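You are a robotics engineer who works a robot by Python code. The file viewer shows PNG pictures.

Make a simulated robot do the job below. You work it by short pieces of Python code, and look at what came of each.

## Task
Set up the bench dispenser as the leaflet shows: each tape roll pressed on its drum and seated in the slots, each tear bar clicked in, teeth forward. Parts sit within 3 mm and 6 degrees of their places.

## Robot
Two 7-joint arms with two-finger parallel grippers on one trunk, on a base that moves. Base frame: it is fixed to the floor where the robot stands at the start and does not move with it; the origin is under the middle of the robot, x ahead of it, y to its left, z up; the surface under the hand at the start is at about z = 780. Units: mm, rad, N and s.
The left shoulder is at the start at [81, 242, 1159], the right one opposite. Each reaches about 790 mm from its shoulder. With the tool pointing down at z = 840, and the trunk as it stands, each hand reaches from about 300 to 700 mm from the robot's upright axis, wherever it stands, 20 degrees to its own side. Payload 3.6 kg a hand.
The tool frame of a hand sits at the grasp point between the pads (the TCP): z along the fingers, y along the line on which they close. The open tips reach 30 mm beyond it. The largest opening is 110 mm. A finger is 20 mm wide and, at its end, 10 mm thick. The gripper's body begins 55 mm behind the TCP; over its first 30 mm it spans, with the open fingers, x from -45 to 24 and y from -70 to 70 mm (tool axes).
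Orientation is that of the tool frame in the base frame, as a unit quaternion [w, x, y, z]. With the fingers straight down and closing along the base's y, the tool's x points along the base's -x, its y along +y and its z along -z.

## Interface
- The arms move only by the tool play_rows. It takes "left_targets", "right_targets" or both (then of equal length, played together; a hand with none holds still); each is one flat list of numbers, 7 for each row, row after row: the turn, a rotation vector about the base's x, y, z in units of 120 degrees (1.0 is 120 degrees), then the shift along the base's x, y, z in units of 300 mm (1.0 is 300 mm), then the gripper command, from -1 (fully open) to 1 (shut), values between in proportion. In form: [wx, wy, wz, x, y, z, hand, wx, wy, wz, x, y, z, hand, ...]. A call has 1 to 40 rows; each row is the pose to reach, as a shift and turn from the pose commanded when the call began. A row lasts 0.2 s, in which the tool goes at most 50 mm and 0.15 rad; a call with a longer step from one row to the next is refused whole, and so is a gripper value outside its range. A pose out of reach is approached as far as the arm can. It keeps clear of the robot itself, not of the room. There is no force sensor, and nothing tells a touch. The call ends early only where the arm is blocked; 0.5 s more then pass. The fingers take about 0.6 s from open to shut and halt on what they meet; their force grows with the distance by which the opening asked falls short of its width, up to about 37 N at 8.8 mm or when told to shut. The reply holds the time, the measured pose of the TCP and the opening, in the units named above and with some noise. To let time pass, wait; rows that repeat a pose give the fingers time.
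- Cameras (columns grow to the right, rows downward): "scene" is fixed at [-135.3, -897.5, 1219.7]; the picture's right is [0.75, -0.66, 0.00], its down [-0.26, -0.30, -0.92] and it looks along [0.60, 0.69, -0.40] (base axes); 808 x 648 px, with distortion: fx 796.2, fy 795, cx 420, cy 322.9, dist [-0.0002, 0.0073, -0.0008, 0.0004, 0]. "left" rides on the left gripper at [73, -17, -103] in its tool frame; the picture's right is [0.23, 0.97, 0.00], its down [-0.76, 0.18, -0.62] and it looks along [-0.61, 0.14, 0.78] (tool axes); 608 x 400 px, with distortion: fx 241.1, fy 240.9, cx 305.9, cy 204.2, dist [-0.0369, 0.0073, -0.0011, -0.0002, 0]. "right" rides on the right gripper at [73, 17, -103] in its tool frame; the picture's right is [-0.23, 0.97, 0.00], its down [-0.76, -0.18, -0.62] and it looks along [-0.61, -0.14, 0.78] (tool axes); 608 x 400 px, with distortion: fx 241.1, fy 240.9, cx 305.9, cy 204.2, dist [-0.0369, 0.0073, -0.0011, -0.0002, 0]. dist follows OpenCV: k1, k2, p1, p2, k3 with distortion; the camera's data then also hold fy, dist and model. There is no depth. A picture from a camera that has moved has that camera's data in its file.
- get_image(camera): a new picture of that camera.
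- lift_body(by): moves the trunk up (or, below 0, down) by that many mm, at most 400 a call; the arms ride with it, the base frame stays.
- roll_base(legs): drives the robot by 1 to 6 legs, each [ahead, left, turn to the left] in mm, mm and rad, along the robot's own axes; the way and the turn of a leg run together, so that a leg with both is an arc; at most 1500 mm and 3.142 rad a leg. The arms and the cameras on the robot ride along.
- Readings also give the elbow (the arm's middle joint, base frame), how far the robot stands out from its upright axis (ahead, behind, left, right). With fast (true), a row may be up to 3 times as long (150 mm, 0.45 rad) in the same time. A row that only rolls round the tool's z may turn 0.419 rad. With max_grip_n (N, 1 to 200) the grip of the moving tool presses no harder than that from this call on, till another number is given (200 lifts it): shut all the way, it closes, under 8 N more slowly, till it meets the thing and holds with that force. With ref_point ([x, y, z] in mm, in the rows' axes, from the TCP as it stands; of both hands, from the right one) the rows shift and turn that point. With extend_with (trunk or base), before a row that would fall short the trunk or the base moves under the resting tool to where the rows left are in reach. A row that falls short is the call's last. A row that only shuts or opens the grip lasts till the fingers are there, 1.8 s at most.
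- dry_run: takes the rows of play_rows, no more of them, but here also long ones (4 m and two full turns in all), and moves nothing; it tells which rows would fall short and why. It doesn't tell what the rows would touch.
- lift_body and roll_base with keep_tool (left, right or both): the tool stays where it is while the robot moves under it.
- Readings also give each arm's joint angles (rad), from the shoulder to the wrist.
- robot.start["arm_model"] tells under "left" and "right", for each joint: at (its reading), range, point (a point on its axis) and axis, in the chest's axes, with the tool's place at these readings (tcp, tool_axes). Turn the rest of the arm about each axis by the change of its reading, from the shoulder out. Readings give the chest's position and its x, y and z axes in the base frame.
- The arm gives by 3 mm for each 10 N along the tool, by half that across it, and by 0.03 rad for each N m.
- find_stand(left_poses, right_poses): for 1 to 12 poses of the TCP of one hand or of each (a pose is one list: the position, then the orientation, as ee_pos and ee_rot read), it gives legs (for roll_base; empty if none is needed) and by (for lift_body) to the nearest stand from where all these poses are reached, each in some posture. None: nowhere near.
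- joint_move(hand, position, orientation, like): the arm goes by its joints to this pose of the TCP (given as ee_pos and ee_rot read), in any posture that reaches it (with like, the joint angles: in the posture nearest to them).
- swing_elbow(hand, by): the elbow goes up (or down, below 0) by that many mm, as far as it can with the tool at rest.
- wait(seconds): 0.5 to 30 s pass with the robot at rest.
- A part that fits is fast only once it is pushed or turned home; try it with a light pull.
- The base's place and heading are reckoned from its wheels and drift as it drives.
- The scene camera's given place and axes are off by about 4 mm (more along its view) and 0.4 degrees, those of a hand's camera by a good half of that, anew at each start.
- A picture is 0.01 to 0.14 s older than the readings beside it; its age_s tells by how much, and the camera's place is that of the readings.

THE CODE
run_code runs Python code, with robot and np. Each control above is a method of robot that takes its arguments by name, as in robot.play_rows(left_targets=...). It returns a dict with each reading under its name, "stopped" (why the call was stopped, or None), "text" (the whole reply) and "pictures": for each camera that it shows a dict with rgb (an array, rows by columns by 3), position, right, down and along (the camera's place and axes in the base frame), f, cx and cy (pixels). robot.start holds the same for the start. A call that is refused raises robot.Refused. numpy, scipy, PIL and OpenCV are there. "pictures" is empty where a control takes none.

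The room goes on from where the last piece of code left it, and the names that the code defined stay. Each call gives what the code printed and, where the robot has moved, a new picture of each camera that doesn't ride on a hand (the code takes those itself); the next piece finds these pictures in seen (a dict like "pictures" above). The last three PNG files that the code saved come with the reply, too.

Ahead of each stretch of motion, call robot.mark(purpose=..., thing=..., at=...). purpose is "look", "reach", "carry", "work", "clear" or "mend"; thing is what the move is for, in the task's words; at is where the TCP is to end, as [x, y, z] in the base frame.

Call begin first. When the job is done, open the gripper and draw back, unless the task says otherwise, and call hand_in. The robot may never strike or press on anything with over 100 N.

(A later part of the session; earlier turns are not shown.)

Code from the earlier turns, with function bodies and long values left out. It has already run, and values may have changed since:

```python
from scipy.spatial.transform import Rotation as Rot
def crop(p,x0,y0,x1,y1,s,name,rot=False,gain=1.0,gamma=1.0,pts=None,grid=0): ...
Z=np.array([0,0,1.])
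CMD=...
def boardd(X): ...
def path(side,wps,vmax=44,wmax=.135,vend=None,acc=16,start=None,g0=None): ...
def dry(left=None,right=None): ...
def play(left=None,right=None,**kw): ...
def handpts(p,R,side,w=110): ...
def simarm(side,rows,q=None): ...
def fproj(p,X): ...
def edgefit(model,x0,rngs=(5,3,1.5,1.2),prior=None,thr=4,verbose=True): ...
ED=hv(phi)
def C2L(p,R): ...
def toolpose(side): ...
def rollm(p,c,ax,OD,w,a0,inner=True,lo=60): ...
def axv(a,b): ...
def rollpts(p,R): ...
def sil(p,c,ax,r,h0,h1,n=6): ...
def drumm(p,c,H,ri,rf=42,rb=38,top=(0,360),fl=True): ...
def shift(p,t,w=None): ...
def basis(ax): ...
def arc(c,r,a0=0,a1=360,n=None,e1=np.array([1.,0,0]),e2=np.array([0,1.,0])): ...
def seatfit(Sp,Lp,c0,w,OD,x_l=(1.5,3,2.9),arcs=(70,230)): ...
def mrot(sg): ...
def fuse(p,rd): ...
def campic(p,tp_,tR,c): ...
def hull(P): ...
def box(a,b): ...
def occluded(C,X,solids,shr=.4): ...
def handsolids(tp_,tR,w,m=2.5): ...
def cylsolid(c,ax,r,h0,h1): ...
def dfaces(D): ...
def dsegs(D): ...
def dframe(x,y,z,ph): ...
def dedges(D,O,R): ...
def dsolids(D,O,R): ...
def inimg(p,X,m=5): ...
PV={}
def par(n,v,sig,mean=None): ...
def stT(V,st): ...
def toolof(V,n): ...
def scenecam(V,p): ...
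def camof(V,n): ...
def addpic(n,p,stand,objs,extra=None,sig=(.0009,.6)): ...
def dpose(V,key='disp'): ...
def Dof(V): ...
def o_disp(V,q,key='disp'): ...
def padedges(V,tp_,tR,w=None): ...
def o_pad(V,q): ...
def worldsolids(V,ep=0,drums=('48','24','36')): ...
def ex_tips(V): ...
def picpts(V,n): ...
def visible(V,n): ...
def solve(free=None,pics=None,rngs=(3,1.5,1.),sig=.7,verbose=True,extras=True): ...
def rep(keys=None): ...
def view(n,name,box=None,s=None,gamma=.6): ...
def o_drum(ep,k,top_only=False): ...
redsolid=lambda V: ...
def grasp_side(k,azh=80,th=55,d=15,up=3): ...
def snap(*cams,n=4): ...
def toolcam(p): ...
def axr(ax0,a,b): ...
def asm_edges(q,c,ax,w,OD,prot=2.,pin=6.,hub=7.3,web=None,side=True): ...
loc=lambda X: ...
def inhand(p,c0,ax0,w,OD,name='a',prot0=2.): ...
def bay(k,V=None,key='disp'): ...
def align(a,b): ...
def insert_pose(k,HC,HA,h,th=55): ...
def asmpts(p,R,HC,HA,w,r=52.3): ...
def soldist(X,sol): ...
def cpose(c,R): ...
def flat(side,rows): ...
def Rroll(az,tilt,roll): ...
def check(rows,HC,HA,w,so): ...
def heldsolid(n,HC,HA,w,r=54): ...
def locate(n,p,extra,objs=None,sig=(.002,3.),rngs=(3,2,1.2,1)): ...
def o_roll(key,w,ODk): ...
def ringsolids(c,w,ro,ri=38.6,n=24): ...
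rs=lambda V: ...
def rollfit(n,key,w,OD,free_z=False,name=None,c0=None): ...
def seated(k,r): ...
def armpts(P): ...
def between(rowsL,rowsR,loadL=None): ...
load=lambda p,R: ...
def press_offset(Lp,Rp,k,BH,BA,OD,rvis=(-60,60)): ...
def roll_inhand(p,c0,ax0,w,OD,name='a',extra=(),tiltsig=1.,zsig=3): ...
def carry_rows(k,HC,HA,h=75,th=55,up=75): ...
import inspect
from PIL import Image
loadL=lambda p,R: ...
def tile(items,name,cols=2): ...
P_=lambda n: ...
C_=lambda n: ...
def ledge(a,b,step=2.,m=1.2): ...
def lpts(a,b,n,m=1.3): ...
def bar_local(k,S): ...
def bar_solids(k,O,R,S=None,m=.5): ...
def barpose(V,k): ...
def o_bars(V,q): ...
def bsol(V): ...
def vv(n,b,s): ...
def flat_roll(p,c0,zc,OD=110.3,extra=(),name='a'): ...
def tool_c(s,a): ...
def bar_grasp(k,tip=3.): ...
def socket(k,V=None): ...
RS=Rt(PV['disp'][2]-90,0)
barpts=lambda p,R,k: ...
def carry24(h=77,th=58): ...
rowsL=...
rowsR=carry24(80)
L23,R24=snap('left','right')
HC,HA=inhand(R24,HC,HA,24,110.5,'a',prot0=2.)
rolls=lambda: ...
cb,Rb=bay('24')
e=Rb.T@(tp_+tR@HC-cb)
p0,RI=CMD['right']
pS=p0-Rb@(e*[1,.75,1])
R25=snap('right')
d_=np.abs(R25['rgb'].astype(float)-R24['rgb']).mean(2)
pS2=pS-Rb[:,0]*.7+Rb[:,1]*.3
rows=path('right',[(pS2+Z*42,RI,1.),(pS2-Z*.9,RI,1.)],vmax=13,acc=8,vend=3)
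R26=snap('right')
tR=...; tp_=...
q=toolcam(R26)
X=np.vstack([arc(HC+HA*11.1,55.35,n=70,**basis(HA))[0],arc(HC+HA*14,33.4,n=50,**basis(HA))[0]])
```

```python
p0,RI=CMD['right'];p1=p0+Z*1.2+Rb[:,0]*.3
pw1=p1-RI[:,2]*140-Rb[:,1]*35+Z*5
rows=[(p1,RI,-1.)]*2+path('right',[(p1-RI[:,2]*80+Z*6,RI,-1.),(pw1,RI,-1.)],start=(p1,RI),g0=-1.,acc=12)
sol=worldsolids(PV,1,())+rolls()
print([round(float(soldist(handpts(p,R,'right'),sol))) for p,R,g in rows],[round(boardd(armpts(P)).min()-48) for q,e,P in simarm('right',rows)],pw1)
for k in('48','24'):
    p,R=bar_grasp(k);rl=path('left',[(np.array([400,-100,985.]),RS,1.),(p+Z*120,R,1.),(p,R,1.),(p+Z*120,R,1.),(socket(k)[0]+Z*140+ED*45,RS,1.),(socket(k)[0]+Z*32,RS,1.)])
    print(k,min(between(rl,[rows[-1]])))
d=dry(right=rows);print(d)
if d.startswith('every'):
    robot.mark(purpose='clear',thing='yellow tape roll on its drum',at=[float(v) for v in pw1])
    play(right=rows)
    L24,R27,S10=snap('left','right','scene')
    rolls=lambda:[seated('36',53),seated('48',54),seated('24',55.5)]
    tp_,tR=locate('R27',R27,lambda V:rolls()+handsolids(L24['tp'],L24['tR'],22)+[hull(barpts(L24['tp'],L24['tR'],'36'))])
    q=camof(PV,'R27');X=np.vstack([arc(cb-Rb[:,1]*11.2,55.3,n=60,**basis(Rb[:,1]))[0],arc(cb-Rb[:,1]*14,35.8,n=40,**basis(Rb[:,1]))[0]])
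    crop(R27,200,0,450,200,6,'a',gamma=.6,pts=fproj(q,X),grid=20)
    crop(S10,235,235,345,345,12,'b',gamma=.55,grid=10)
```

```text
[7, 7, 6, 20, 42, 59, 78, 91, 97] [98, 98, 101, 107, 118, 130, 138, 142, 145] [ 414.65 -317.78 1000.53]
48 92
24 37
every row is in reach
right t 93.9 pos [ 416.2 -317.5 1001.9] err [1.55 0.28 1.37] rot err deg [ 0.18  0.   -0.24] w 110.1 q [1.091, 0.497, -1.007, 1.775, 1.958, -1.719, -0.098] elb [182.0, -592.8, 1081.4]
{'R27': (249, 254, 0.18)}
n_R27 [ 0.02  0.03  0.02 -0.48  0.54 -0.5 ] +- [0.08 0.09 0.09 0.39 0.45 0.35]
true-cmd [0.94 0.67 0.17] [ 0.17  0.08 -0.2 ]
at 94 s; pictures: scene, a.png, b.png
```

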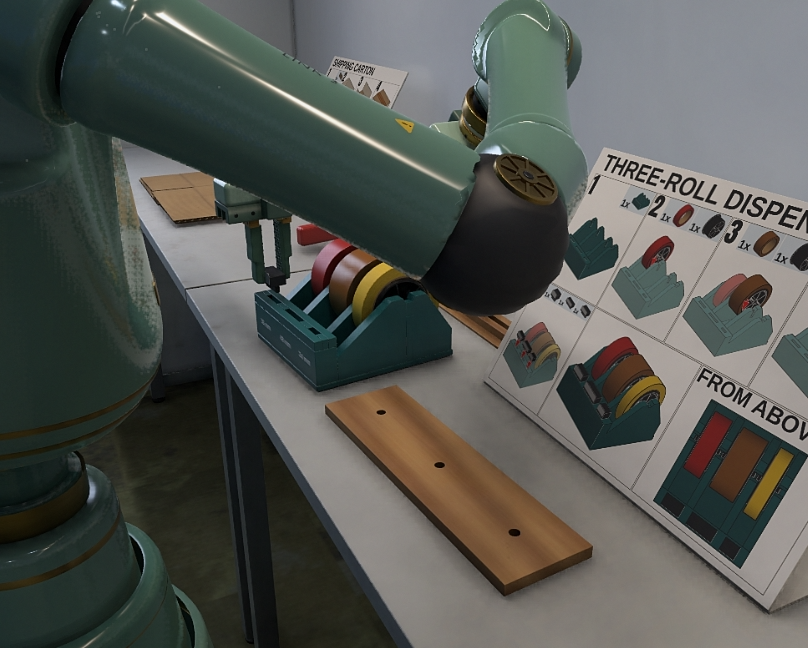

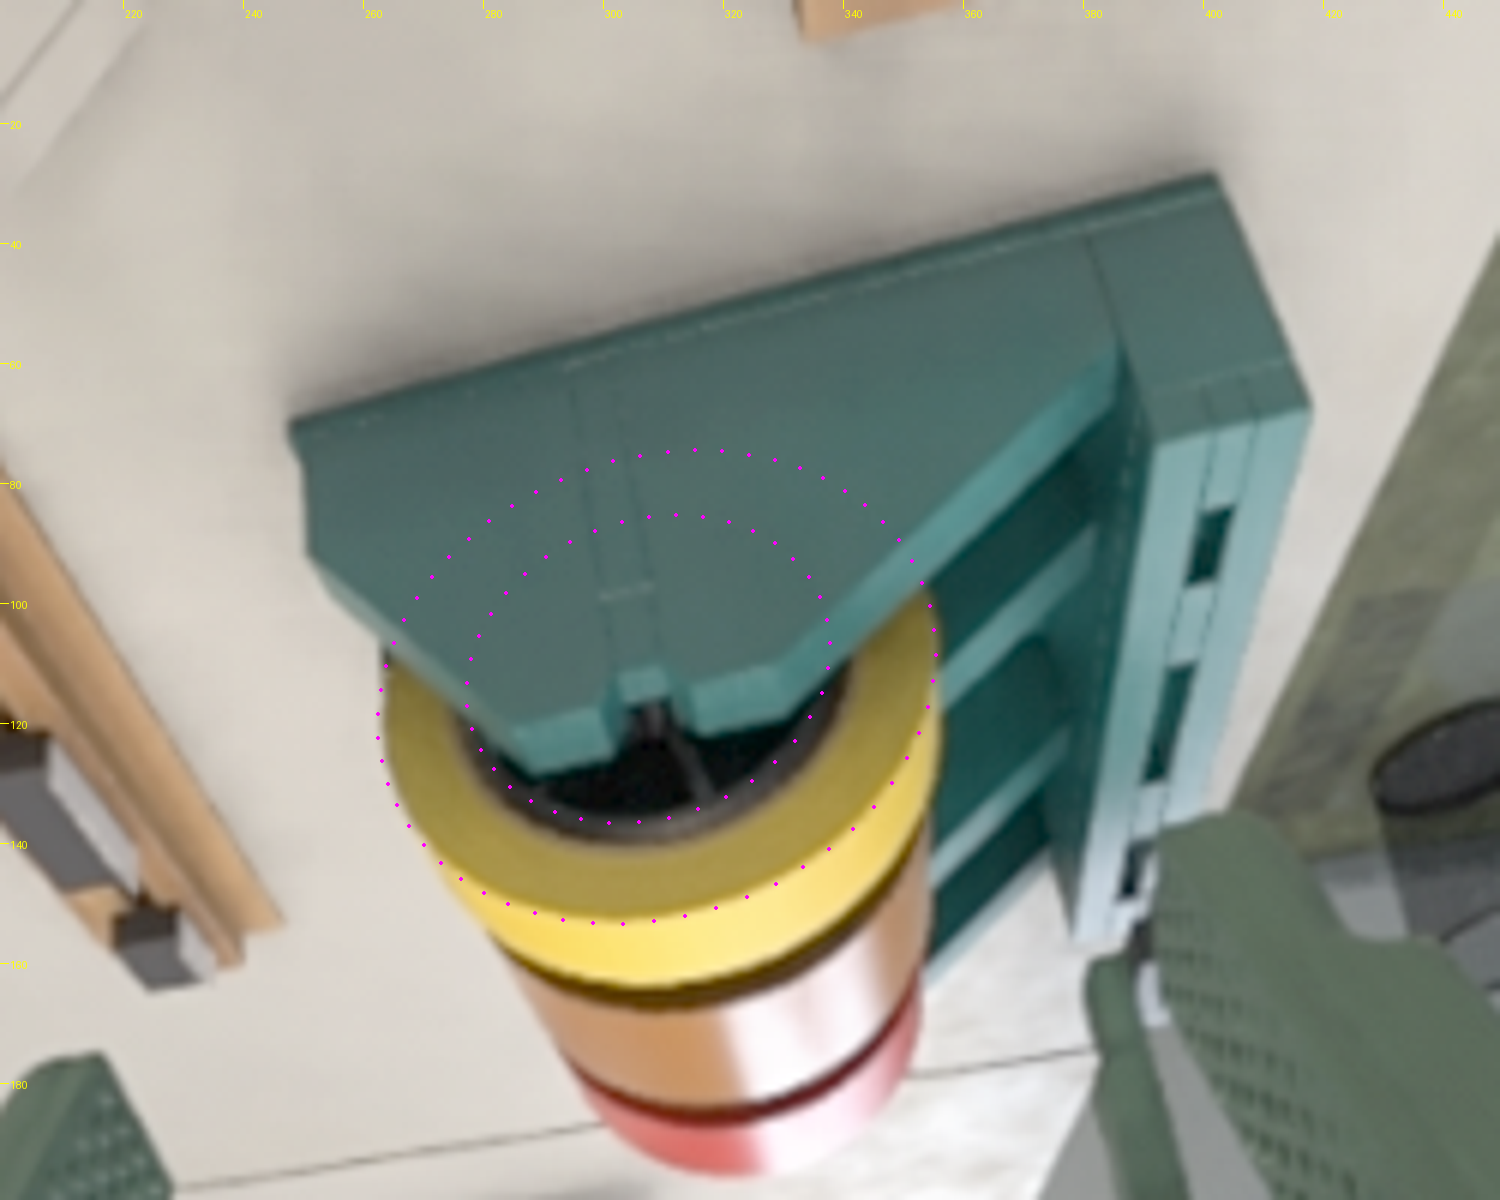

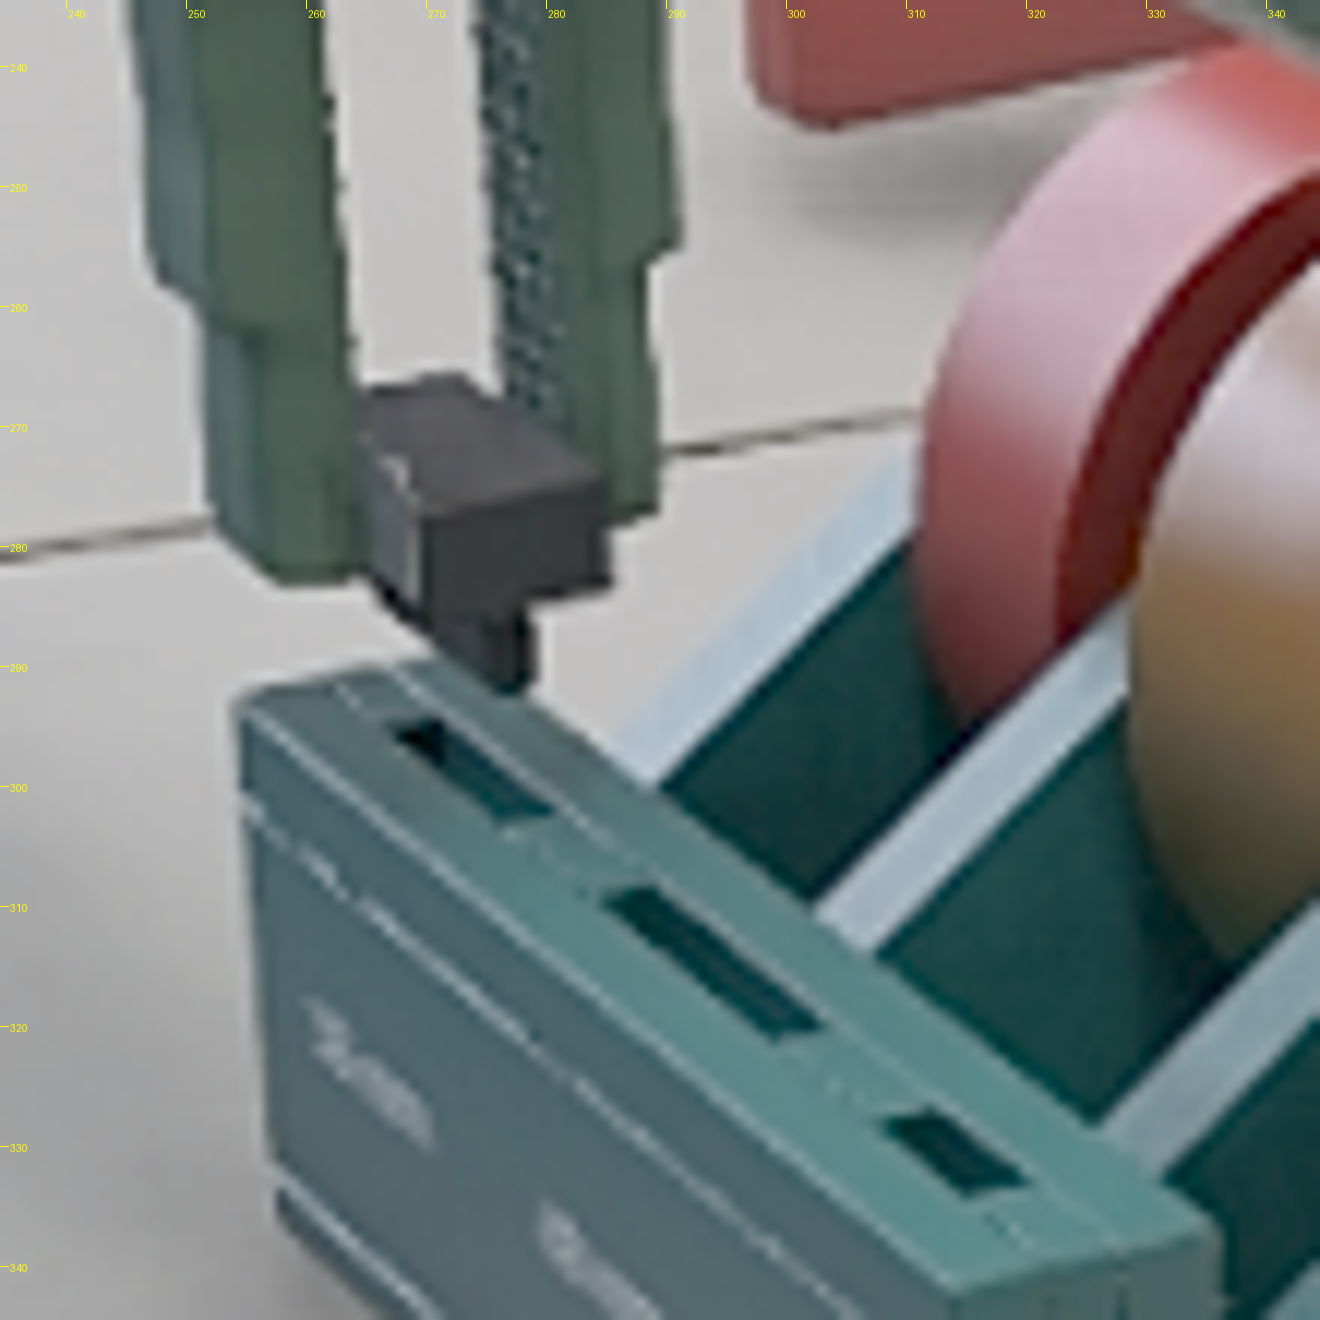

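```python
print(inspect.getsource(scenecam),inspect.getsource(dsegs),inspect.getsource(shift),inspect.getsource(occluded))
tpL,tRL=locate('L24',L24,lambda V:rolls()+[hull(barpts(*toolof(V,'L24'),'36'))],objs=[o_disp])
view('L24','a',box=(260,50,560,270))
crop(L24,270,105,360,225,12,'b',gamma=.5,grid=10)
crop(R24,395,105,455,165,20,'c',gamma=.5,grid=10)
```

```text
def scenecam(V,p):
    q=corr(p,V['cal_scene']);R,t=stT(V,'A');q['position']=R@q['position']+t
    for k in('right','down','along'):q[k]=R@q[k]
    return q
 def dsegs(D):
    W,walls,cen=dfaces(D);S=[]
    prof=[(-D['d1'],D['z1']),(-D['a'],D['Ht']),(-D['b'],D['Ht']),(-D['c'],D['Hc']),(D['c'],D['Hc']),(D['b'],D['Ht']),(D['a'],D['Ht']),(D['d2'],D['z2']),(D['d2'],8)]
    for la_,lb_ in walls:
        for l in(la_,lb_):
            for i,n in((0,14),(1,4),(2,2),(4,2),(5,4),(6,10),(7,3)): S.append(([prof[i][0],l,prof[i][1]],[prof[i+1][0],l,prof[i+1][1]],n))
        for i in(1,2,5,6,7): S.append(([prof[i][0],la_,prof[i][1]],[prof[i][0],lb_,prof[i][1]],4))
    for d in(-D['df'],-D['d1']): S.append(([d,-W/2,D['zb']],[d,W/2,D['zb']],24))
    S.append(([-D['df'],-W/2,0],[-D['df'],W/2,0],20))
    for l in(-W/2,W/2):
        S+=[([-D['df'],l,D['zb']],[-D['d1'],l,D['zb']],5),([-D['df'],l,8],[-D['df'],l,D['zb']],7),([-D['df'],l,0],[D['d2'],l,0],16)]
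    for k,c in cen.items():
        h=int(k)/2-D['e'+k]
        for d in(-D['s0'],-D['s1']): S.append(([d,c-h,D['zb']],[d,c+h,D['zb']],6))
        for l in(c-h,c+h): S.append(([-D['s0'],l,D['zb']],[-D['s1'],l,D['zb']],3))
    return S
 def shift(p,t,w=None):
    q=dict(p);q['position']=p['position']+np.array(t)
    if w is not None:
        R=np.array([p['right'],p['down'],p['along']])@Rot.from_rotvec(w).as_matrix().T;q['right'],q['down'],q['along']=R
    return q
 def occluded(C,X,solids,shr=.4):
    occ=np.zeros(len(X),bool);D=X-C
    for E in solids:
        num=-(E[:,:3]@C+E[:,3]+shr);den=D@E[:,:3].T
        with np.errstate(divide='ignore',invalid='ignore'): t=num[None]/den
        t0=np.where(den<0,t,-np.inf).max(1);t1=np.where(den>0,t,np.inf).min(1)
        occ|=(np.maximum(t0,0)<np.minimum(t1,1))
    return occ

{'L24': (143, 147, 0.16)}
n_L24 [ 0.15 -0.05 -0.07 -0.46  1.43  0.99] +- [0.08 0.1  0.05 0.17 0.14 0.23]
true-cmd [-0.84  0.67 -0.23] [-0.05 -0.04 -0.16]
at 94 s; pictures: a.png, b.png, c.png
```

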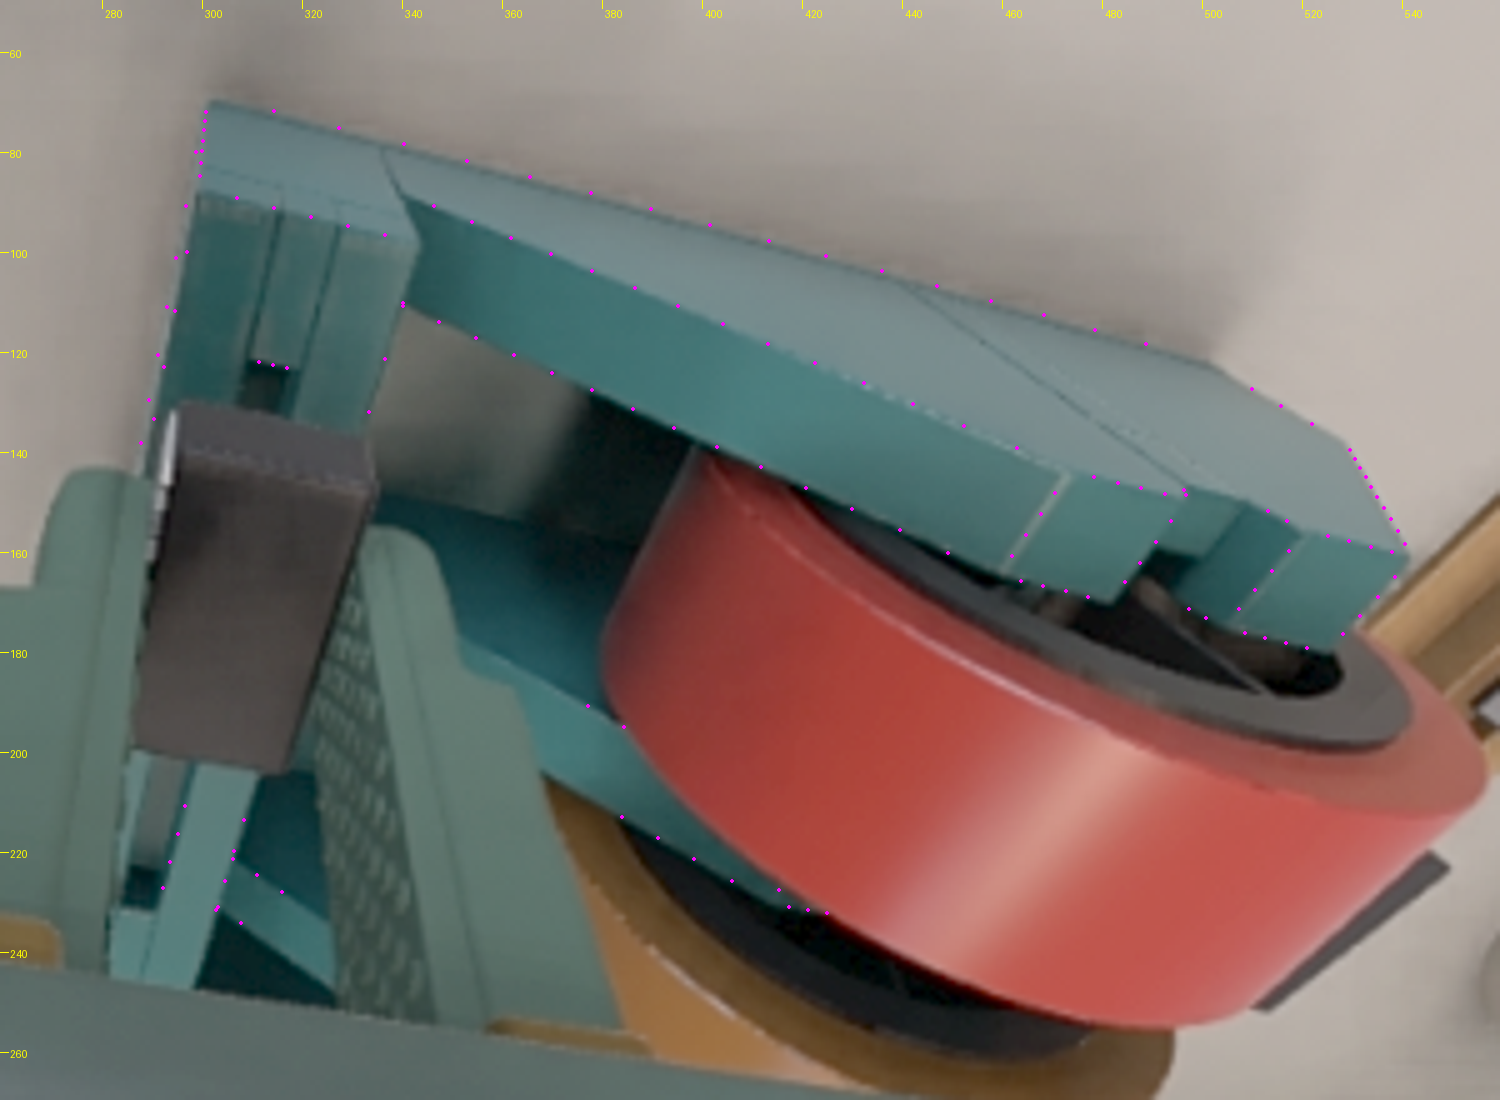

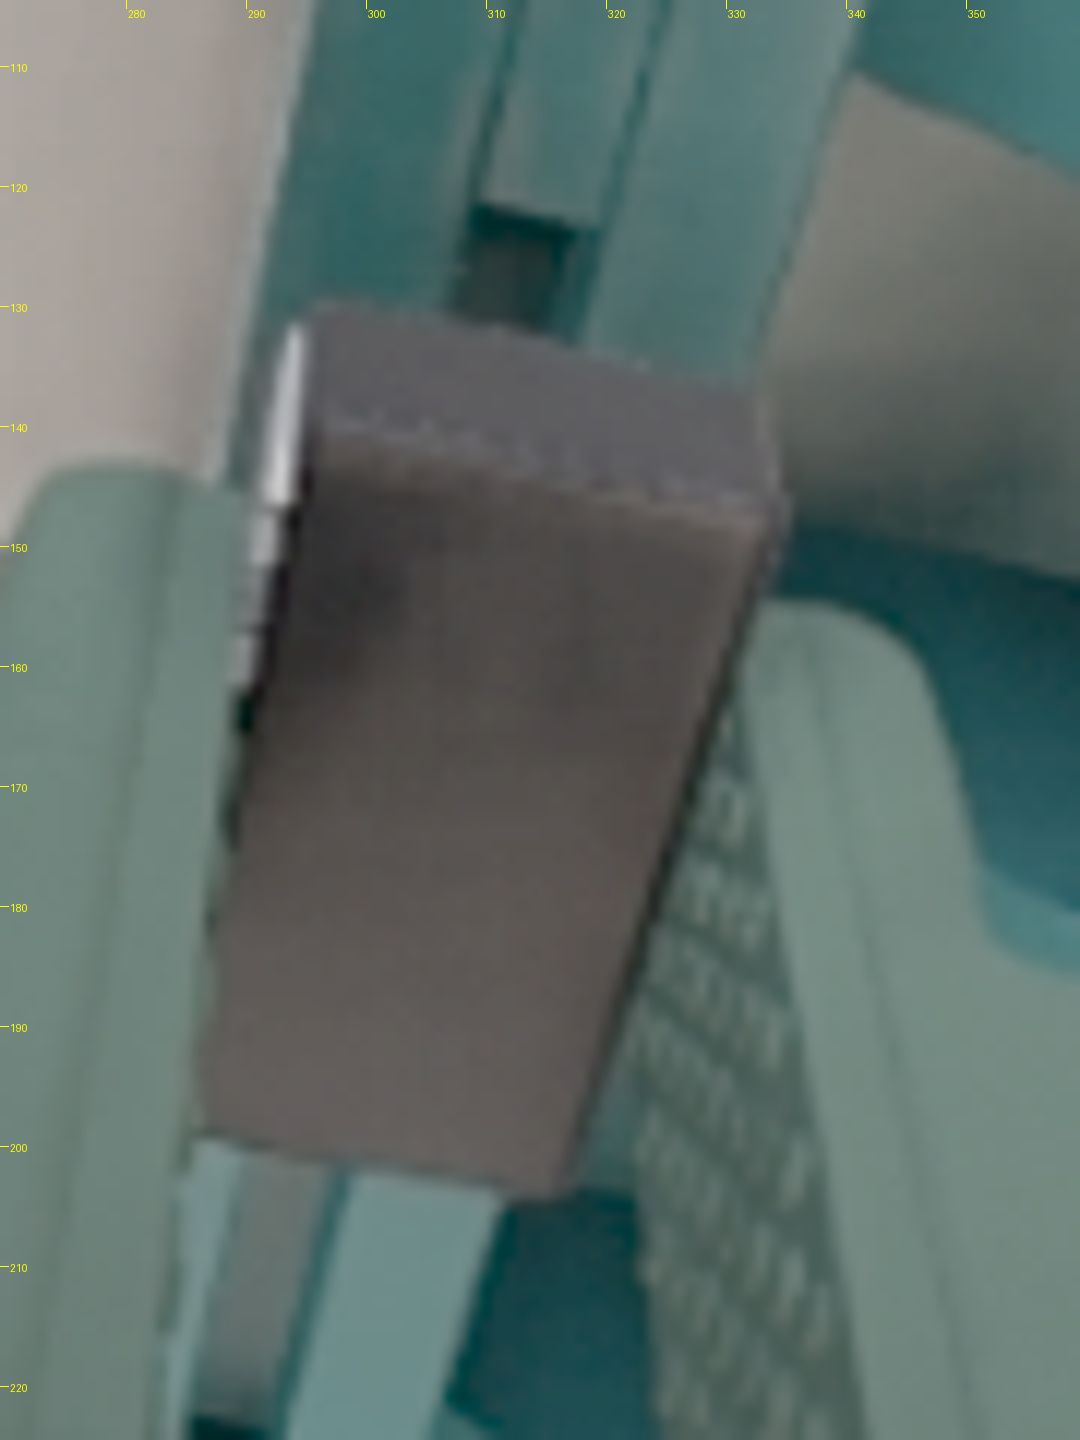

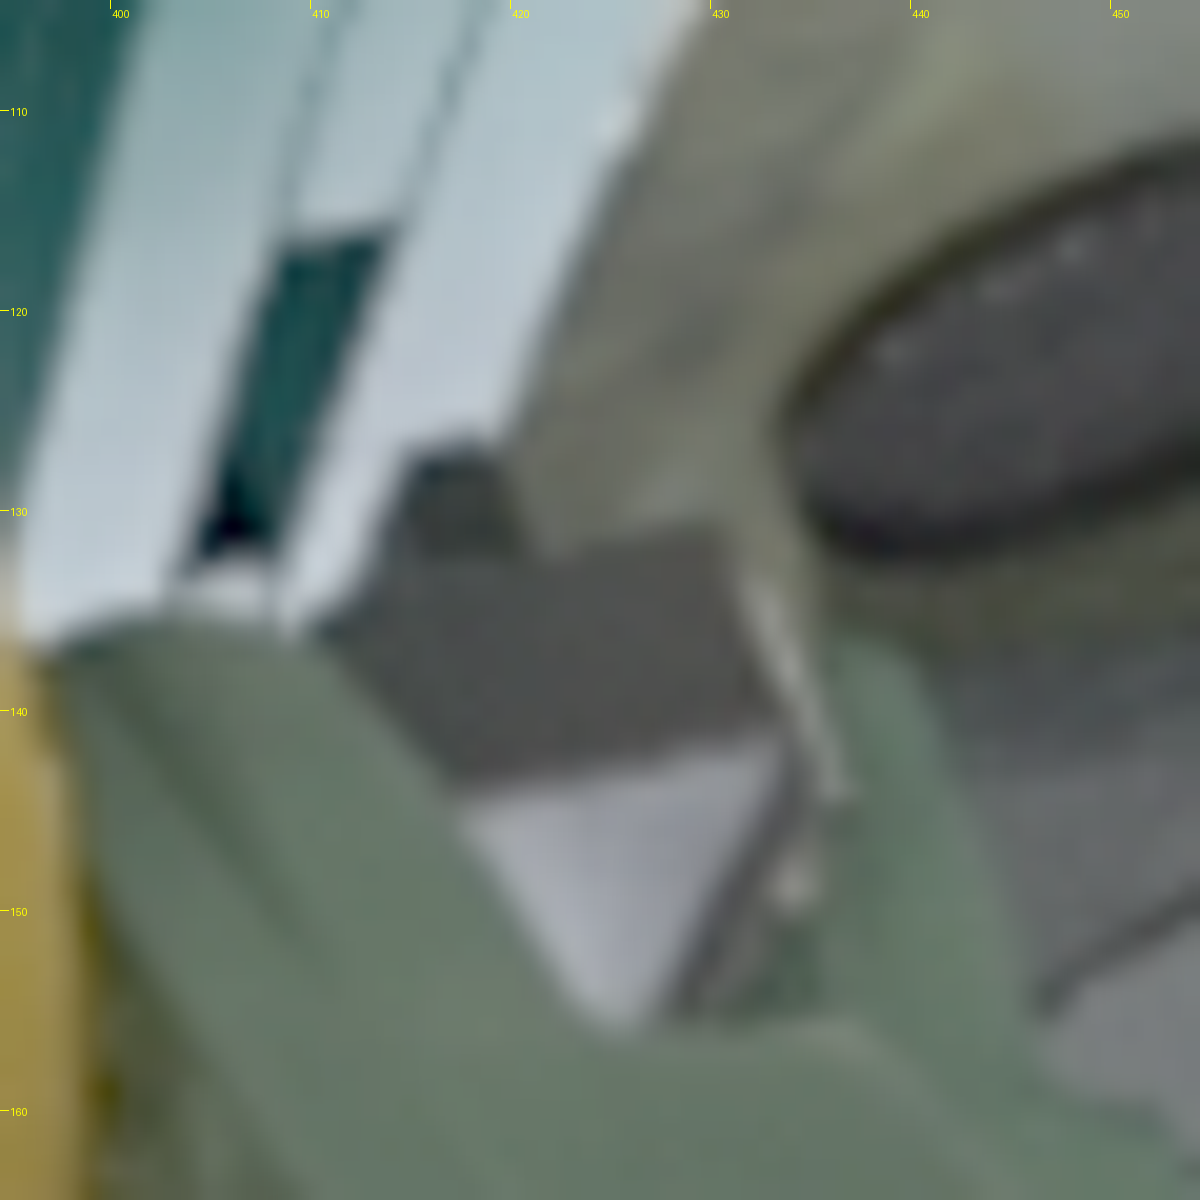

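```python
def scene_fit(p,extra):
    q=scenecam(PV,p);D=Dof(PV);O,R=dpose(PV);W,walls,cen=dfaces(D)
    X,T_=o_disp(PV,q);loc=(X-O)@R
    vis=inimg(q,X)&~occluded(q['position'],X,worldsolids(PV,1,())+rolls()+list(extra))&(loc[:,0]<-90)&(loc[:,2]>5)
    m=lambda x:[(shift(q,q['right']*x[0]+q['down']*x[1]),X[vis],T_[vis])]
    x=edgefit(m,[0,0],rngs=(2,1.2,1));print('scene shift',x);return m(x)[0][0]
# dims: half depth, height, extra half length, tongue half width, tongue offset, tongue short of w/2, tongue depth
BD=np.array([10.,12.,1.5,3.,0.,2.2,10.]);BDs=np.array([.5,.5,.4,.6,.6,1.,2.])
def held_edges(k,S):
    b,h,e,tw,tc,ts,td=S;l=int(k)/2+e;tl=int(k)/2-ts;nl=int(k)//3;E=[]
    E+=[lpts((b,-l,h),(b,l,h),nl),lpts((b,-l,0),(b,l,0),nl),lpts((-b,-l,0),(-b,l,0),nl)]
    for s in(-1,1):
        E+=[lpts((-b+1,s*l,h),(b,s*l,h),9),lpts((-b,s*l,0),(tc-tw-1,s*l,0),4),lpts((tc+tw+1,s*l,0),(b,s*l,0),4),lpts((b,s*l,0),(b,s*l,h),5)]
        E+=[lpts((tc-tw,s*tl,-td),(tc+tw,s*tl,-td),3),lpts((tc+s*tw,-tl,-td),(tc+s*tw,tl,-td),nl)]
        for t in(-1,1):E+=[lpts((tc+t*tw,s*tl,-td),(tc+t*tw,s*tl,-1),4)]
    E+=[lpts((-3,l,0),(3,l,0),3)]
    return np.vstack([a for a,_ in E]),np.vstack([a for _,a in E])
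def held_sol(k,O,R,S,m=.1):
    b,h,e,tw,tc,ts,td=S;l=int(k)/2+e;tl=int(k)/2-ts
    return [hull(O+np.array(B)@R.T) for B in(box((-b+m,-l+m,m),(b-m,l-m,h-m)),box((tc-tw+m,-tl+m,-td+m),(tc+tw-m,tl-m,1)),box((-b-2.2,-l,2),(-b+.8,l,18)))]
def barfit(k,pics,x0,hands,Rb0=None,fitdims=False,rsig=.5,rngs=(2,1.2,1),names='abc',others=()):
    cS,Rd=socket(k);Rb0=Rd if Rb0 is None else Rb0
    pose=lambda x:(cS+Rd@x[:3],Rot.from_rotvec(Rd@np.radians(x[3:6])).as_matrix()@Rb0)
    S=lambda x:x[6:] if fitdims else BD
    def gen(x):
        O,R=pose(x);X,T_=held_edges(k,S(x));return O+X@R.T,T_@R.T
    x=np.r_[x0,0,0,0,BD if fitdims else []]
    for it in range(2):
        X,T_=gen(x);so=held_sol(k,*pose(x),S(x))+worldsolids(PV,1,())+rolls()+list(others)
        vis=[inimg(q,X)&~occluded(q['position'],X,so+hands+(handsolids(q['tp'],q['tR'],110,2) if q['cam']=='right' else []),.3) for q in pics]
        def m(x):
            X,T_=gen(x);return [(q,X[v],T_[v]) for q,v in zip(pics,vis) if v.any()]
        x=edgefit(m,x,rngs=rngs if it==0 else (1.2,1),thr=3,prior=lambda x:np.r_[x[3:6]/rsig,(x[:3]-x0)/3,((x[6:]-BD)/BDs if fitdims else [])],verbose=it)
    print('bar',k,'over socket (d,l,z)',x[:3],'rot',np.degrees(Rot.from_matrix(Rd.T@pose(x)[1]).as_rotvec()),'dims',x[6:])
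    items=[]
    for q,X,_ in m(x):
        uv=fproj(q,X);c=(uv.min(0)+uv.max(0))/2;r=int(max(uv.max(0)-uv.min(0))/2+8);s=700//(2*r)
        items.append((q,(int(c[0])-r,int(c[1])-r,int(c[0])+r,int(c[1])+r),s,uv,.5))
    tile(items,names[0]);return x,pose(x)
hl=handsolids(tpL,tRL,21.4,.3)
qS=scene_fit(S10,hl+[hull(barpts(tpL,tRL,'36'))])
cS,Rd=socket('36')
x0=Rd.T@(tpL+tRL@np.array([0,.7,32.5])-cS);print(x0)
Rb0=tRL@np.array([[0,1,0],[1,0,0],[0,0,-1.]])
x,(Ob,Rbar)=barfit('36',[camof(PV,'L24'),qS,camof(PV,'R24')],x0,hl,Rb0,fitdims=True)
print('in tool',tRL.T@(Ob-tpL))
```

```text
n 121 of 121 med 0.24 rms 0.28 sd [0.12 0.09]
scene shift [ 0.15 -0.12]
[-0.81  0.51 25.27]
n 138 of 130 med 0.18 rms 0.32 sd [0.25 0.1  0.22 0.32 0.51 0.35 0.25 0.24 0.1  0.13 0.3  0.17 0.3 ]
bar 36 over socket (d,l,z) [-1.3  -0.49 24.59] rot [ 0.15 -0.1  -0.3 ] dims [10.92 13.    1.68  2.84  0.36  1.76  9.48]
in tool [-1.    0.21 33.18]
at 94 s; pictures: a.png
```

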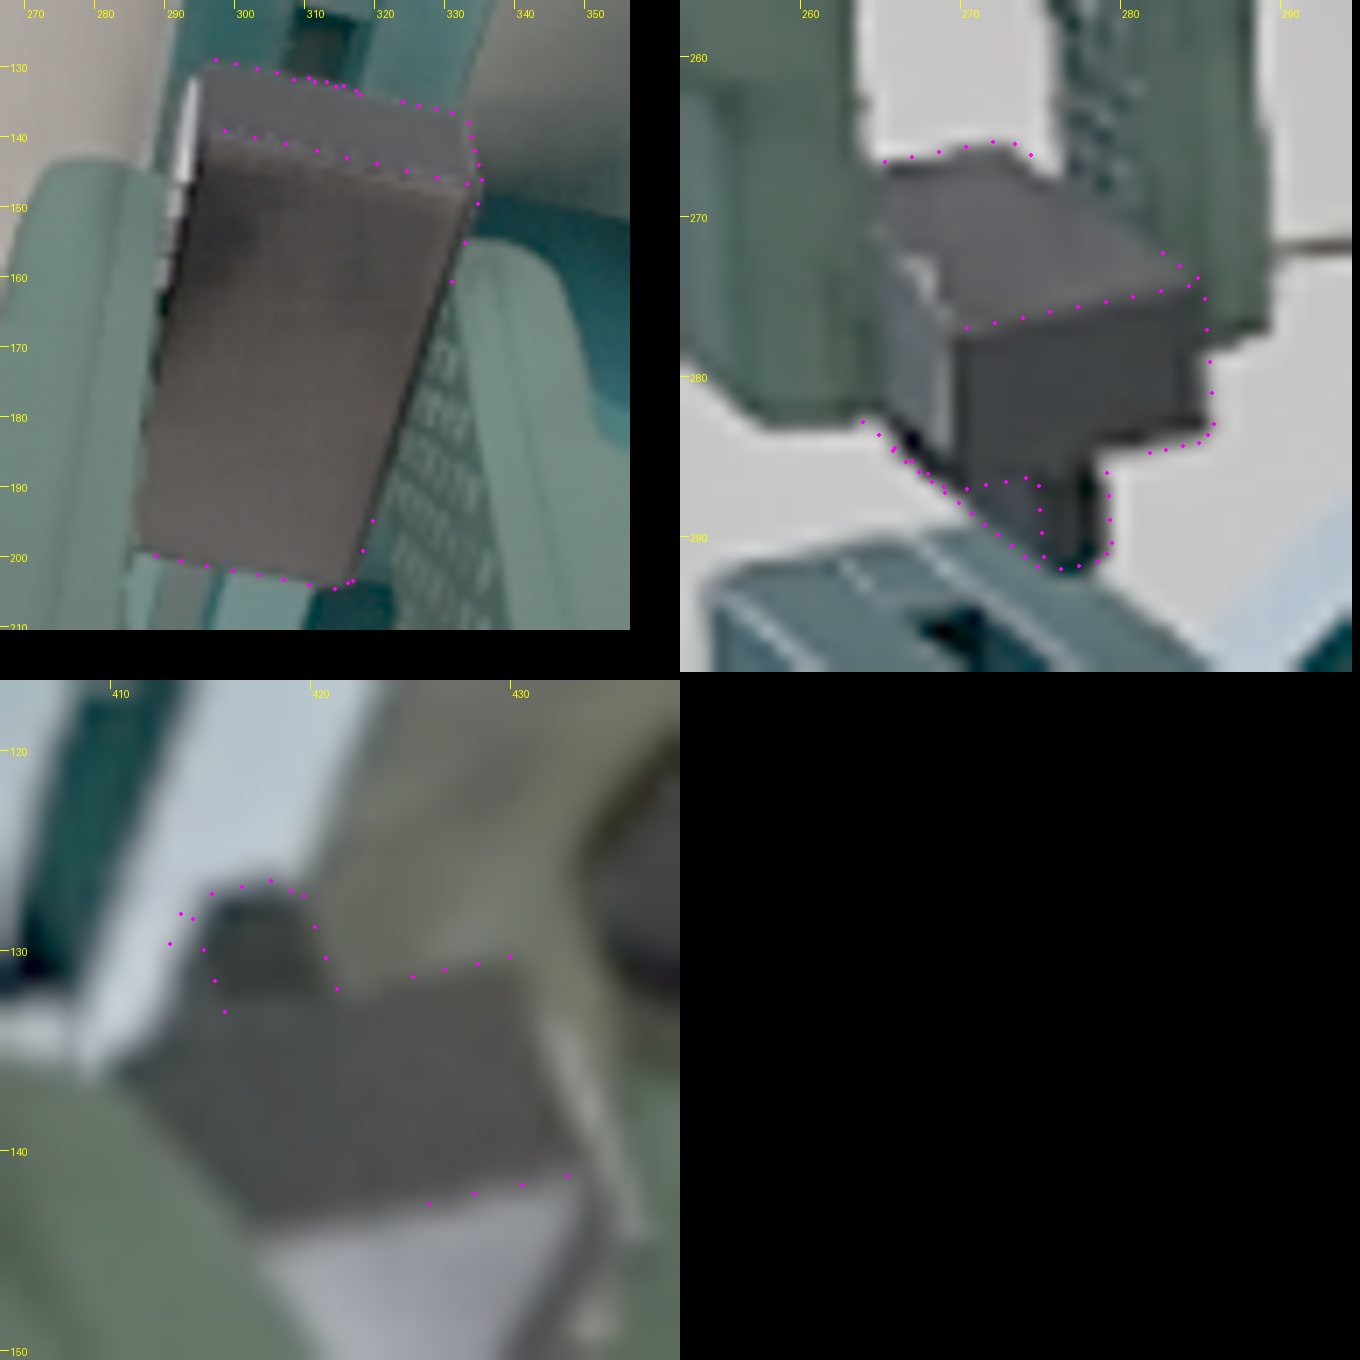

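```python
BD=x[6:].copy()
HB=tRL.T@(Ob-tpL)
pl,Rl=CMD['left']
RS2=Rot.from_euler('z',.22,degrees=True).as_matrix()@Rl
pSeat=pl-Rd@(x[:3]+[BD[4]*.8,0,0])
robot.mark(purpose='carry',thing='36 mm tear bar',at=[float(v) for v in pSeat])
play(left=[(pSeat+Z*h,RS2,1.) for h in (19,14.5,12.5)])
SEATED=[]
def barcheck(k,tag,x0=None,right=True):
    Lp,Rp,Sp=snap('left','right','scene');oth=[s for kk in SEATED for s in held_sol(kk,*socket(kk),BD)]
    tp_,tR=locate('L'+tag,Lp,lambda V:rolls()+oth+[hull(barpts(*toolof(V,'L'+tag),k))],objs=[o_disp])
    hl=handsolids(tp_,tR,Lp['w'],.3);big=hl+oth+[hull(barpts(tp_,tR,k))]
    qS=scene_fit(Sp,big)
    addpic('R'+tag,Rp,'C',[o_disp],lambda V:rolls()+big,sig=(.002,3.));solve(free=['n_R'+tag],pics=['R'+tag],rngs=(3,1.5,1),extras=False,verbose=False)
    cS,Rd=socket(k);x0=Rd.T@(tp_+tR@HB-cS) if x0 is None else np.array(x0,float);print('by the hand',x0)
    x,(Ob,Rbar)=barfit(k,[camof(PV,'L'+tag),qS]+([camof(PV,'R'+tag)] if right else []),x0,hl,tR@np.array([[0,1,0],[1,0,0],[0,0,-1.]]),others=oth)
    print('in tool',tR.T@(Ob-tp_),'tongue off',x[:2]+[BD[4],0]);return x,tR.T@(Ob-tp_),(Lp,Rp,Sp)
x,hb,pics=barcheck('36','30')
```

```text
left t 95.1 pos [341.1 -65.3 890. ] err [-0.2  -1.12 -0.3 ] rot err deg [-0.16  0.01 -0.37] w 21.4 q [0.96, 0.862, -1.367, 2.309, 1.635, -1.963, 0.588] elb [344.0, 227.0, 1086.0]
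{'L30': (135, 139, 0.17)}
n_L30 [ 0.13 -0.01 -0.09 -0.55  1.82  1.32] +- [0.08 0.1  0.06 0.17 0.14 0.24]
true-cmd [-0.2   1.04  0.45] [-0.    0.01 -0.38]
n 102 of 102 med 0.23 rms 0.31 sd [0.13 0.1 ]
scene shift [ 0.13 -0.09]
by the hand [ 0.27  0.49 13.18]
n 122 of 127 med 0.2 rms 0.36 sd [0.1  0.09 0.11 0.29 0.43 0.28]
bar 36 over socket (d,l,z) [ 0.3   0.34 12.9 ] rot [ 0.05  0.01 -0.21] dims []
in tool [-1.14  0.25 33.46] tongue off [0.66 0.34]
at 95 s; pictures: scene, a.png
```

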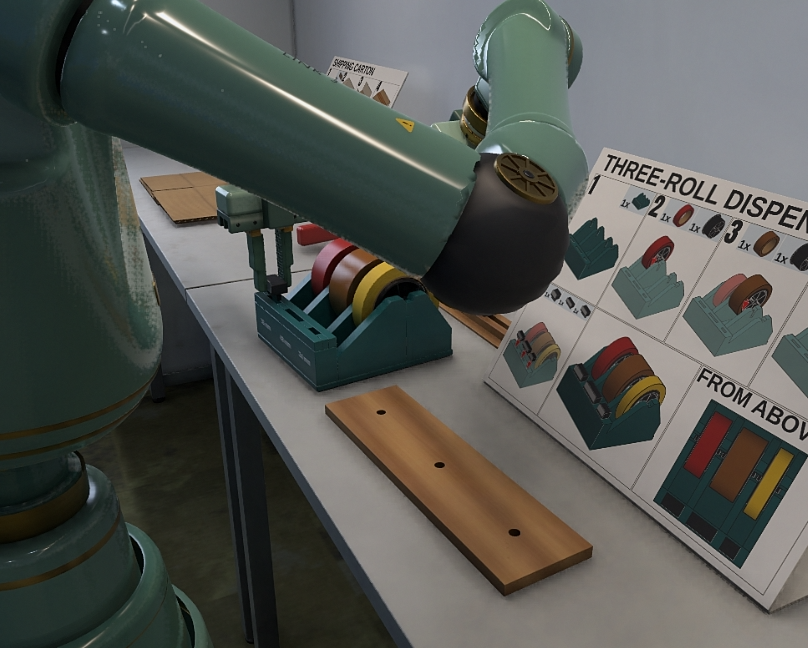

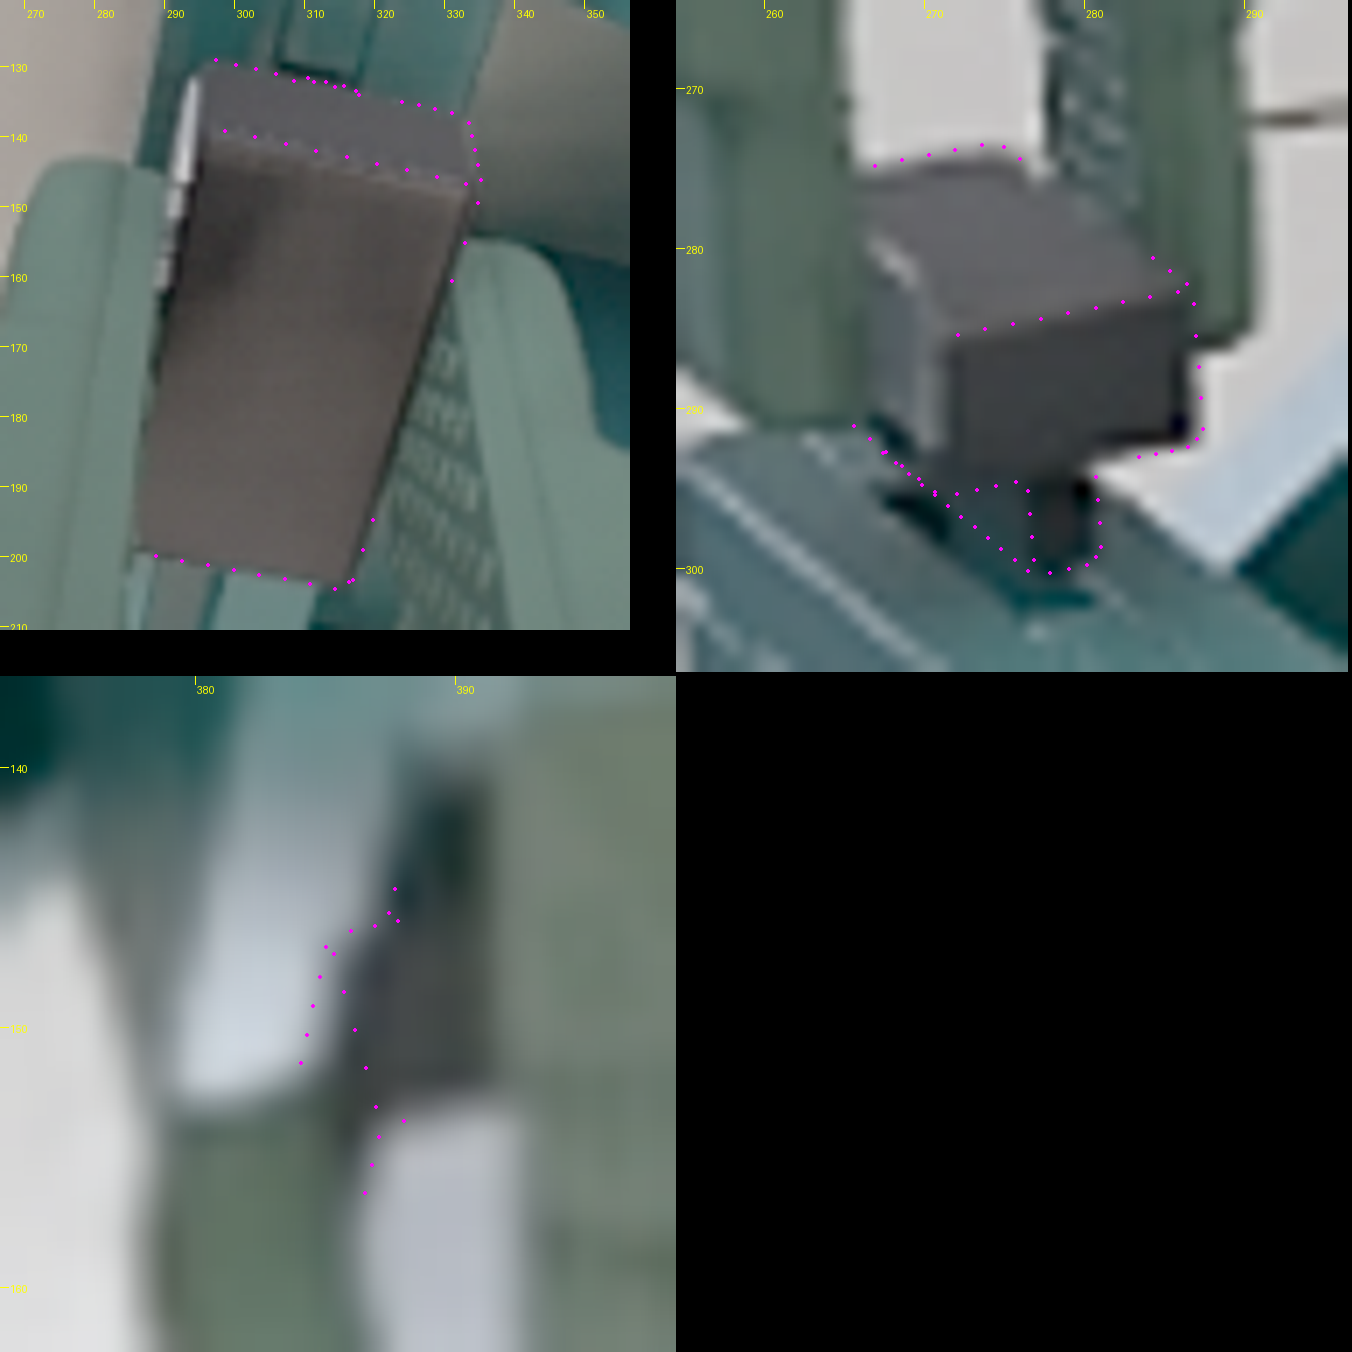

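```python
pSeat=CMD['left'][0]-Rd@np.array([.45,.25,x[2]])
play(left=[(pSeat+Z*h,RS2,1.) for h in (11,8.5,6,3.5)])
x,hb,pics=barcheck('36','31',right=False)
```

```text
left t 96.2 pos [341.8 -65.4 881.5] err [ 0.98 -1.04  0.59] rot err deg [-0.07  0.09 -0.37] w 21.4 q [0.937, 0.859, -1.37, 2.29, 1.6, -1.943, 0.564] elb [342.6, 227.0, 1081.6]
{'L31': (128, 133, 0.22)}
n_L31 [ 0.14 -0.04 -0.05 -1.04  1.92  0.44] +- [0.09 0.09 0.05 0.16 0.13 0.23]
true-cmd [0.21 1.42 0.2 ] [-0.05  0.05 -0.39]
n 95 of 95 med 0.2 rms 0.3 sd [0.13 0.1 ]
scene shift [ 0.05 -0.08]
by the hand [0.14 0.64 3.54]
n 84 of 81 med 0.17 rms 0.35 sd [0.13 0.1  0.12 0.31 0.53 0.3 ]
bar 36 over socket (d,l,z) [0.19 0.43 3.42] rot [ 0.03 -0.07  0.14] dims []
in tool [-1.21  0.26 33.3 ] tongue off [0.55 0.43]
at 96 s; pictures: scene, a.png
```

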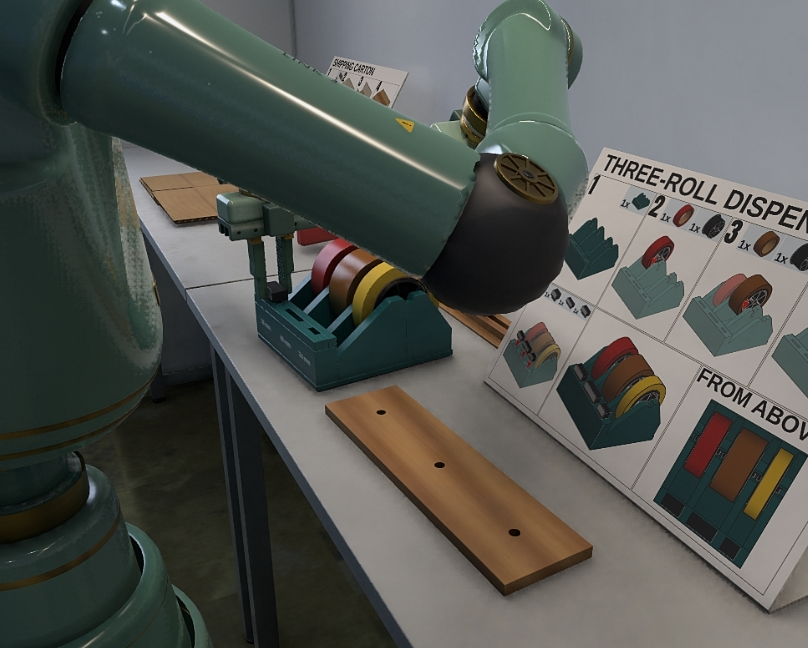

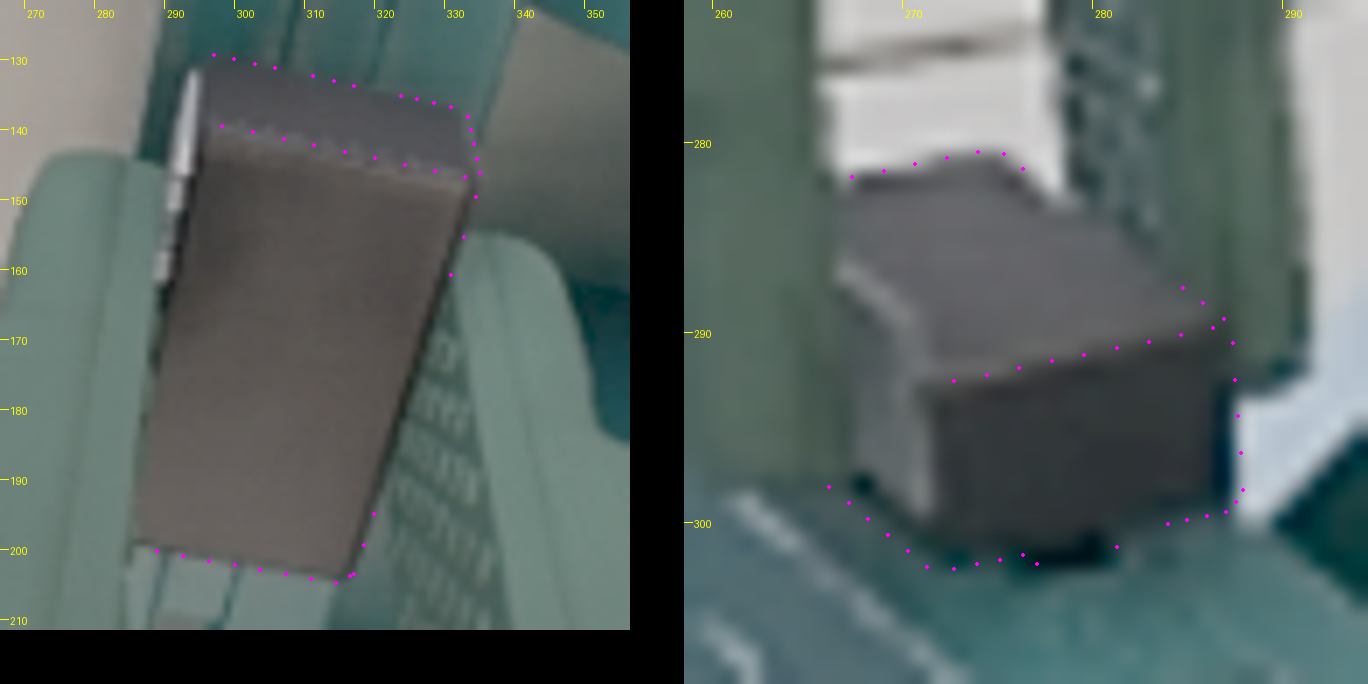

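```python
pSeat=pSeat-Rd@np.array([.2,.2,0])
robot.mark(purpose='work',thing='36 mm tear bar',at=[float(v) for v in pSeat])
play(left=[(pSeat+Z*h,RS2,1.) for h in (.5,-2.5,-5,-7)])
x,hb,pics=barcheck('36','32',right=False)
```

```text
left t 97.3 pos [340.8 -65.4 879.8] err [ 0.21 -0.87  9.39] rot err deg [ 0.24 -0.1  -0.37] w 21.4 q [0.932, 0.852, -1.374, 2.279, 1.592, -1.943, 0.564] elb [344.5, 225.1, 1077.8]
{'L32': (126, 134, 0.21)}
n_L32 [ 0.11 -0.05 -0.02 -0.2   1.86 -0.38] +- [0.08 0.1  0.05 0.15 0.13 0.24]
true-cmd [-0.03  0.87  8.04] [ 0.31 -0.12 -0.35]
n 94 of 94 med 0.19 rms 0.28 sd [0.13 0.1 ]
scene shift [ 0.09 -0.06]
by the hand [-0.14  0.08  0.87]
n 83 of 81 med 0.2 rms 0.3 sd [0.13 0.12 0.14 0.38 0.62 0.36]
bar 36 over socket (d,l,z) [-0.39 -0.08  0.69] rot [-0.29 -0.31  1.2 ] dims []
in tool [-1.17 -0.04 33.36] tongue off [-0.04 -0.08]
at 97 s; pictures: scene, a.png
```

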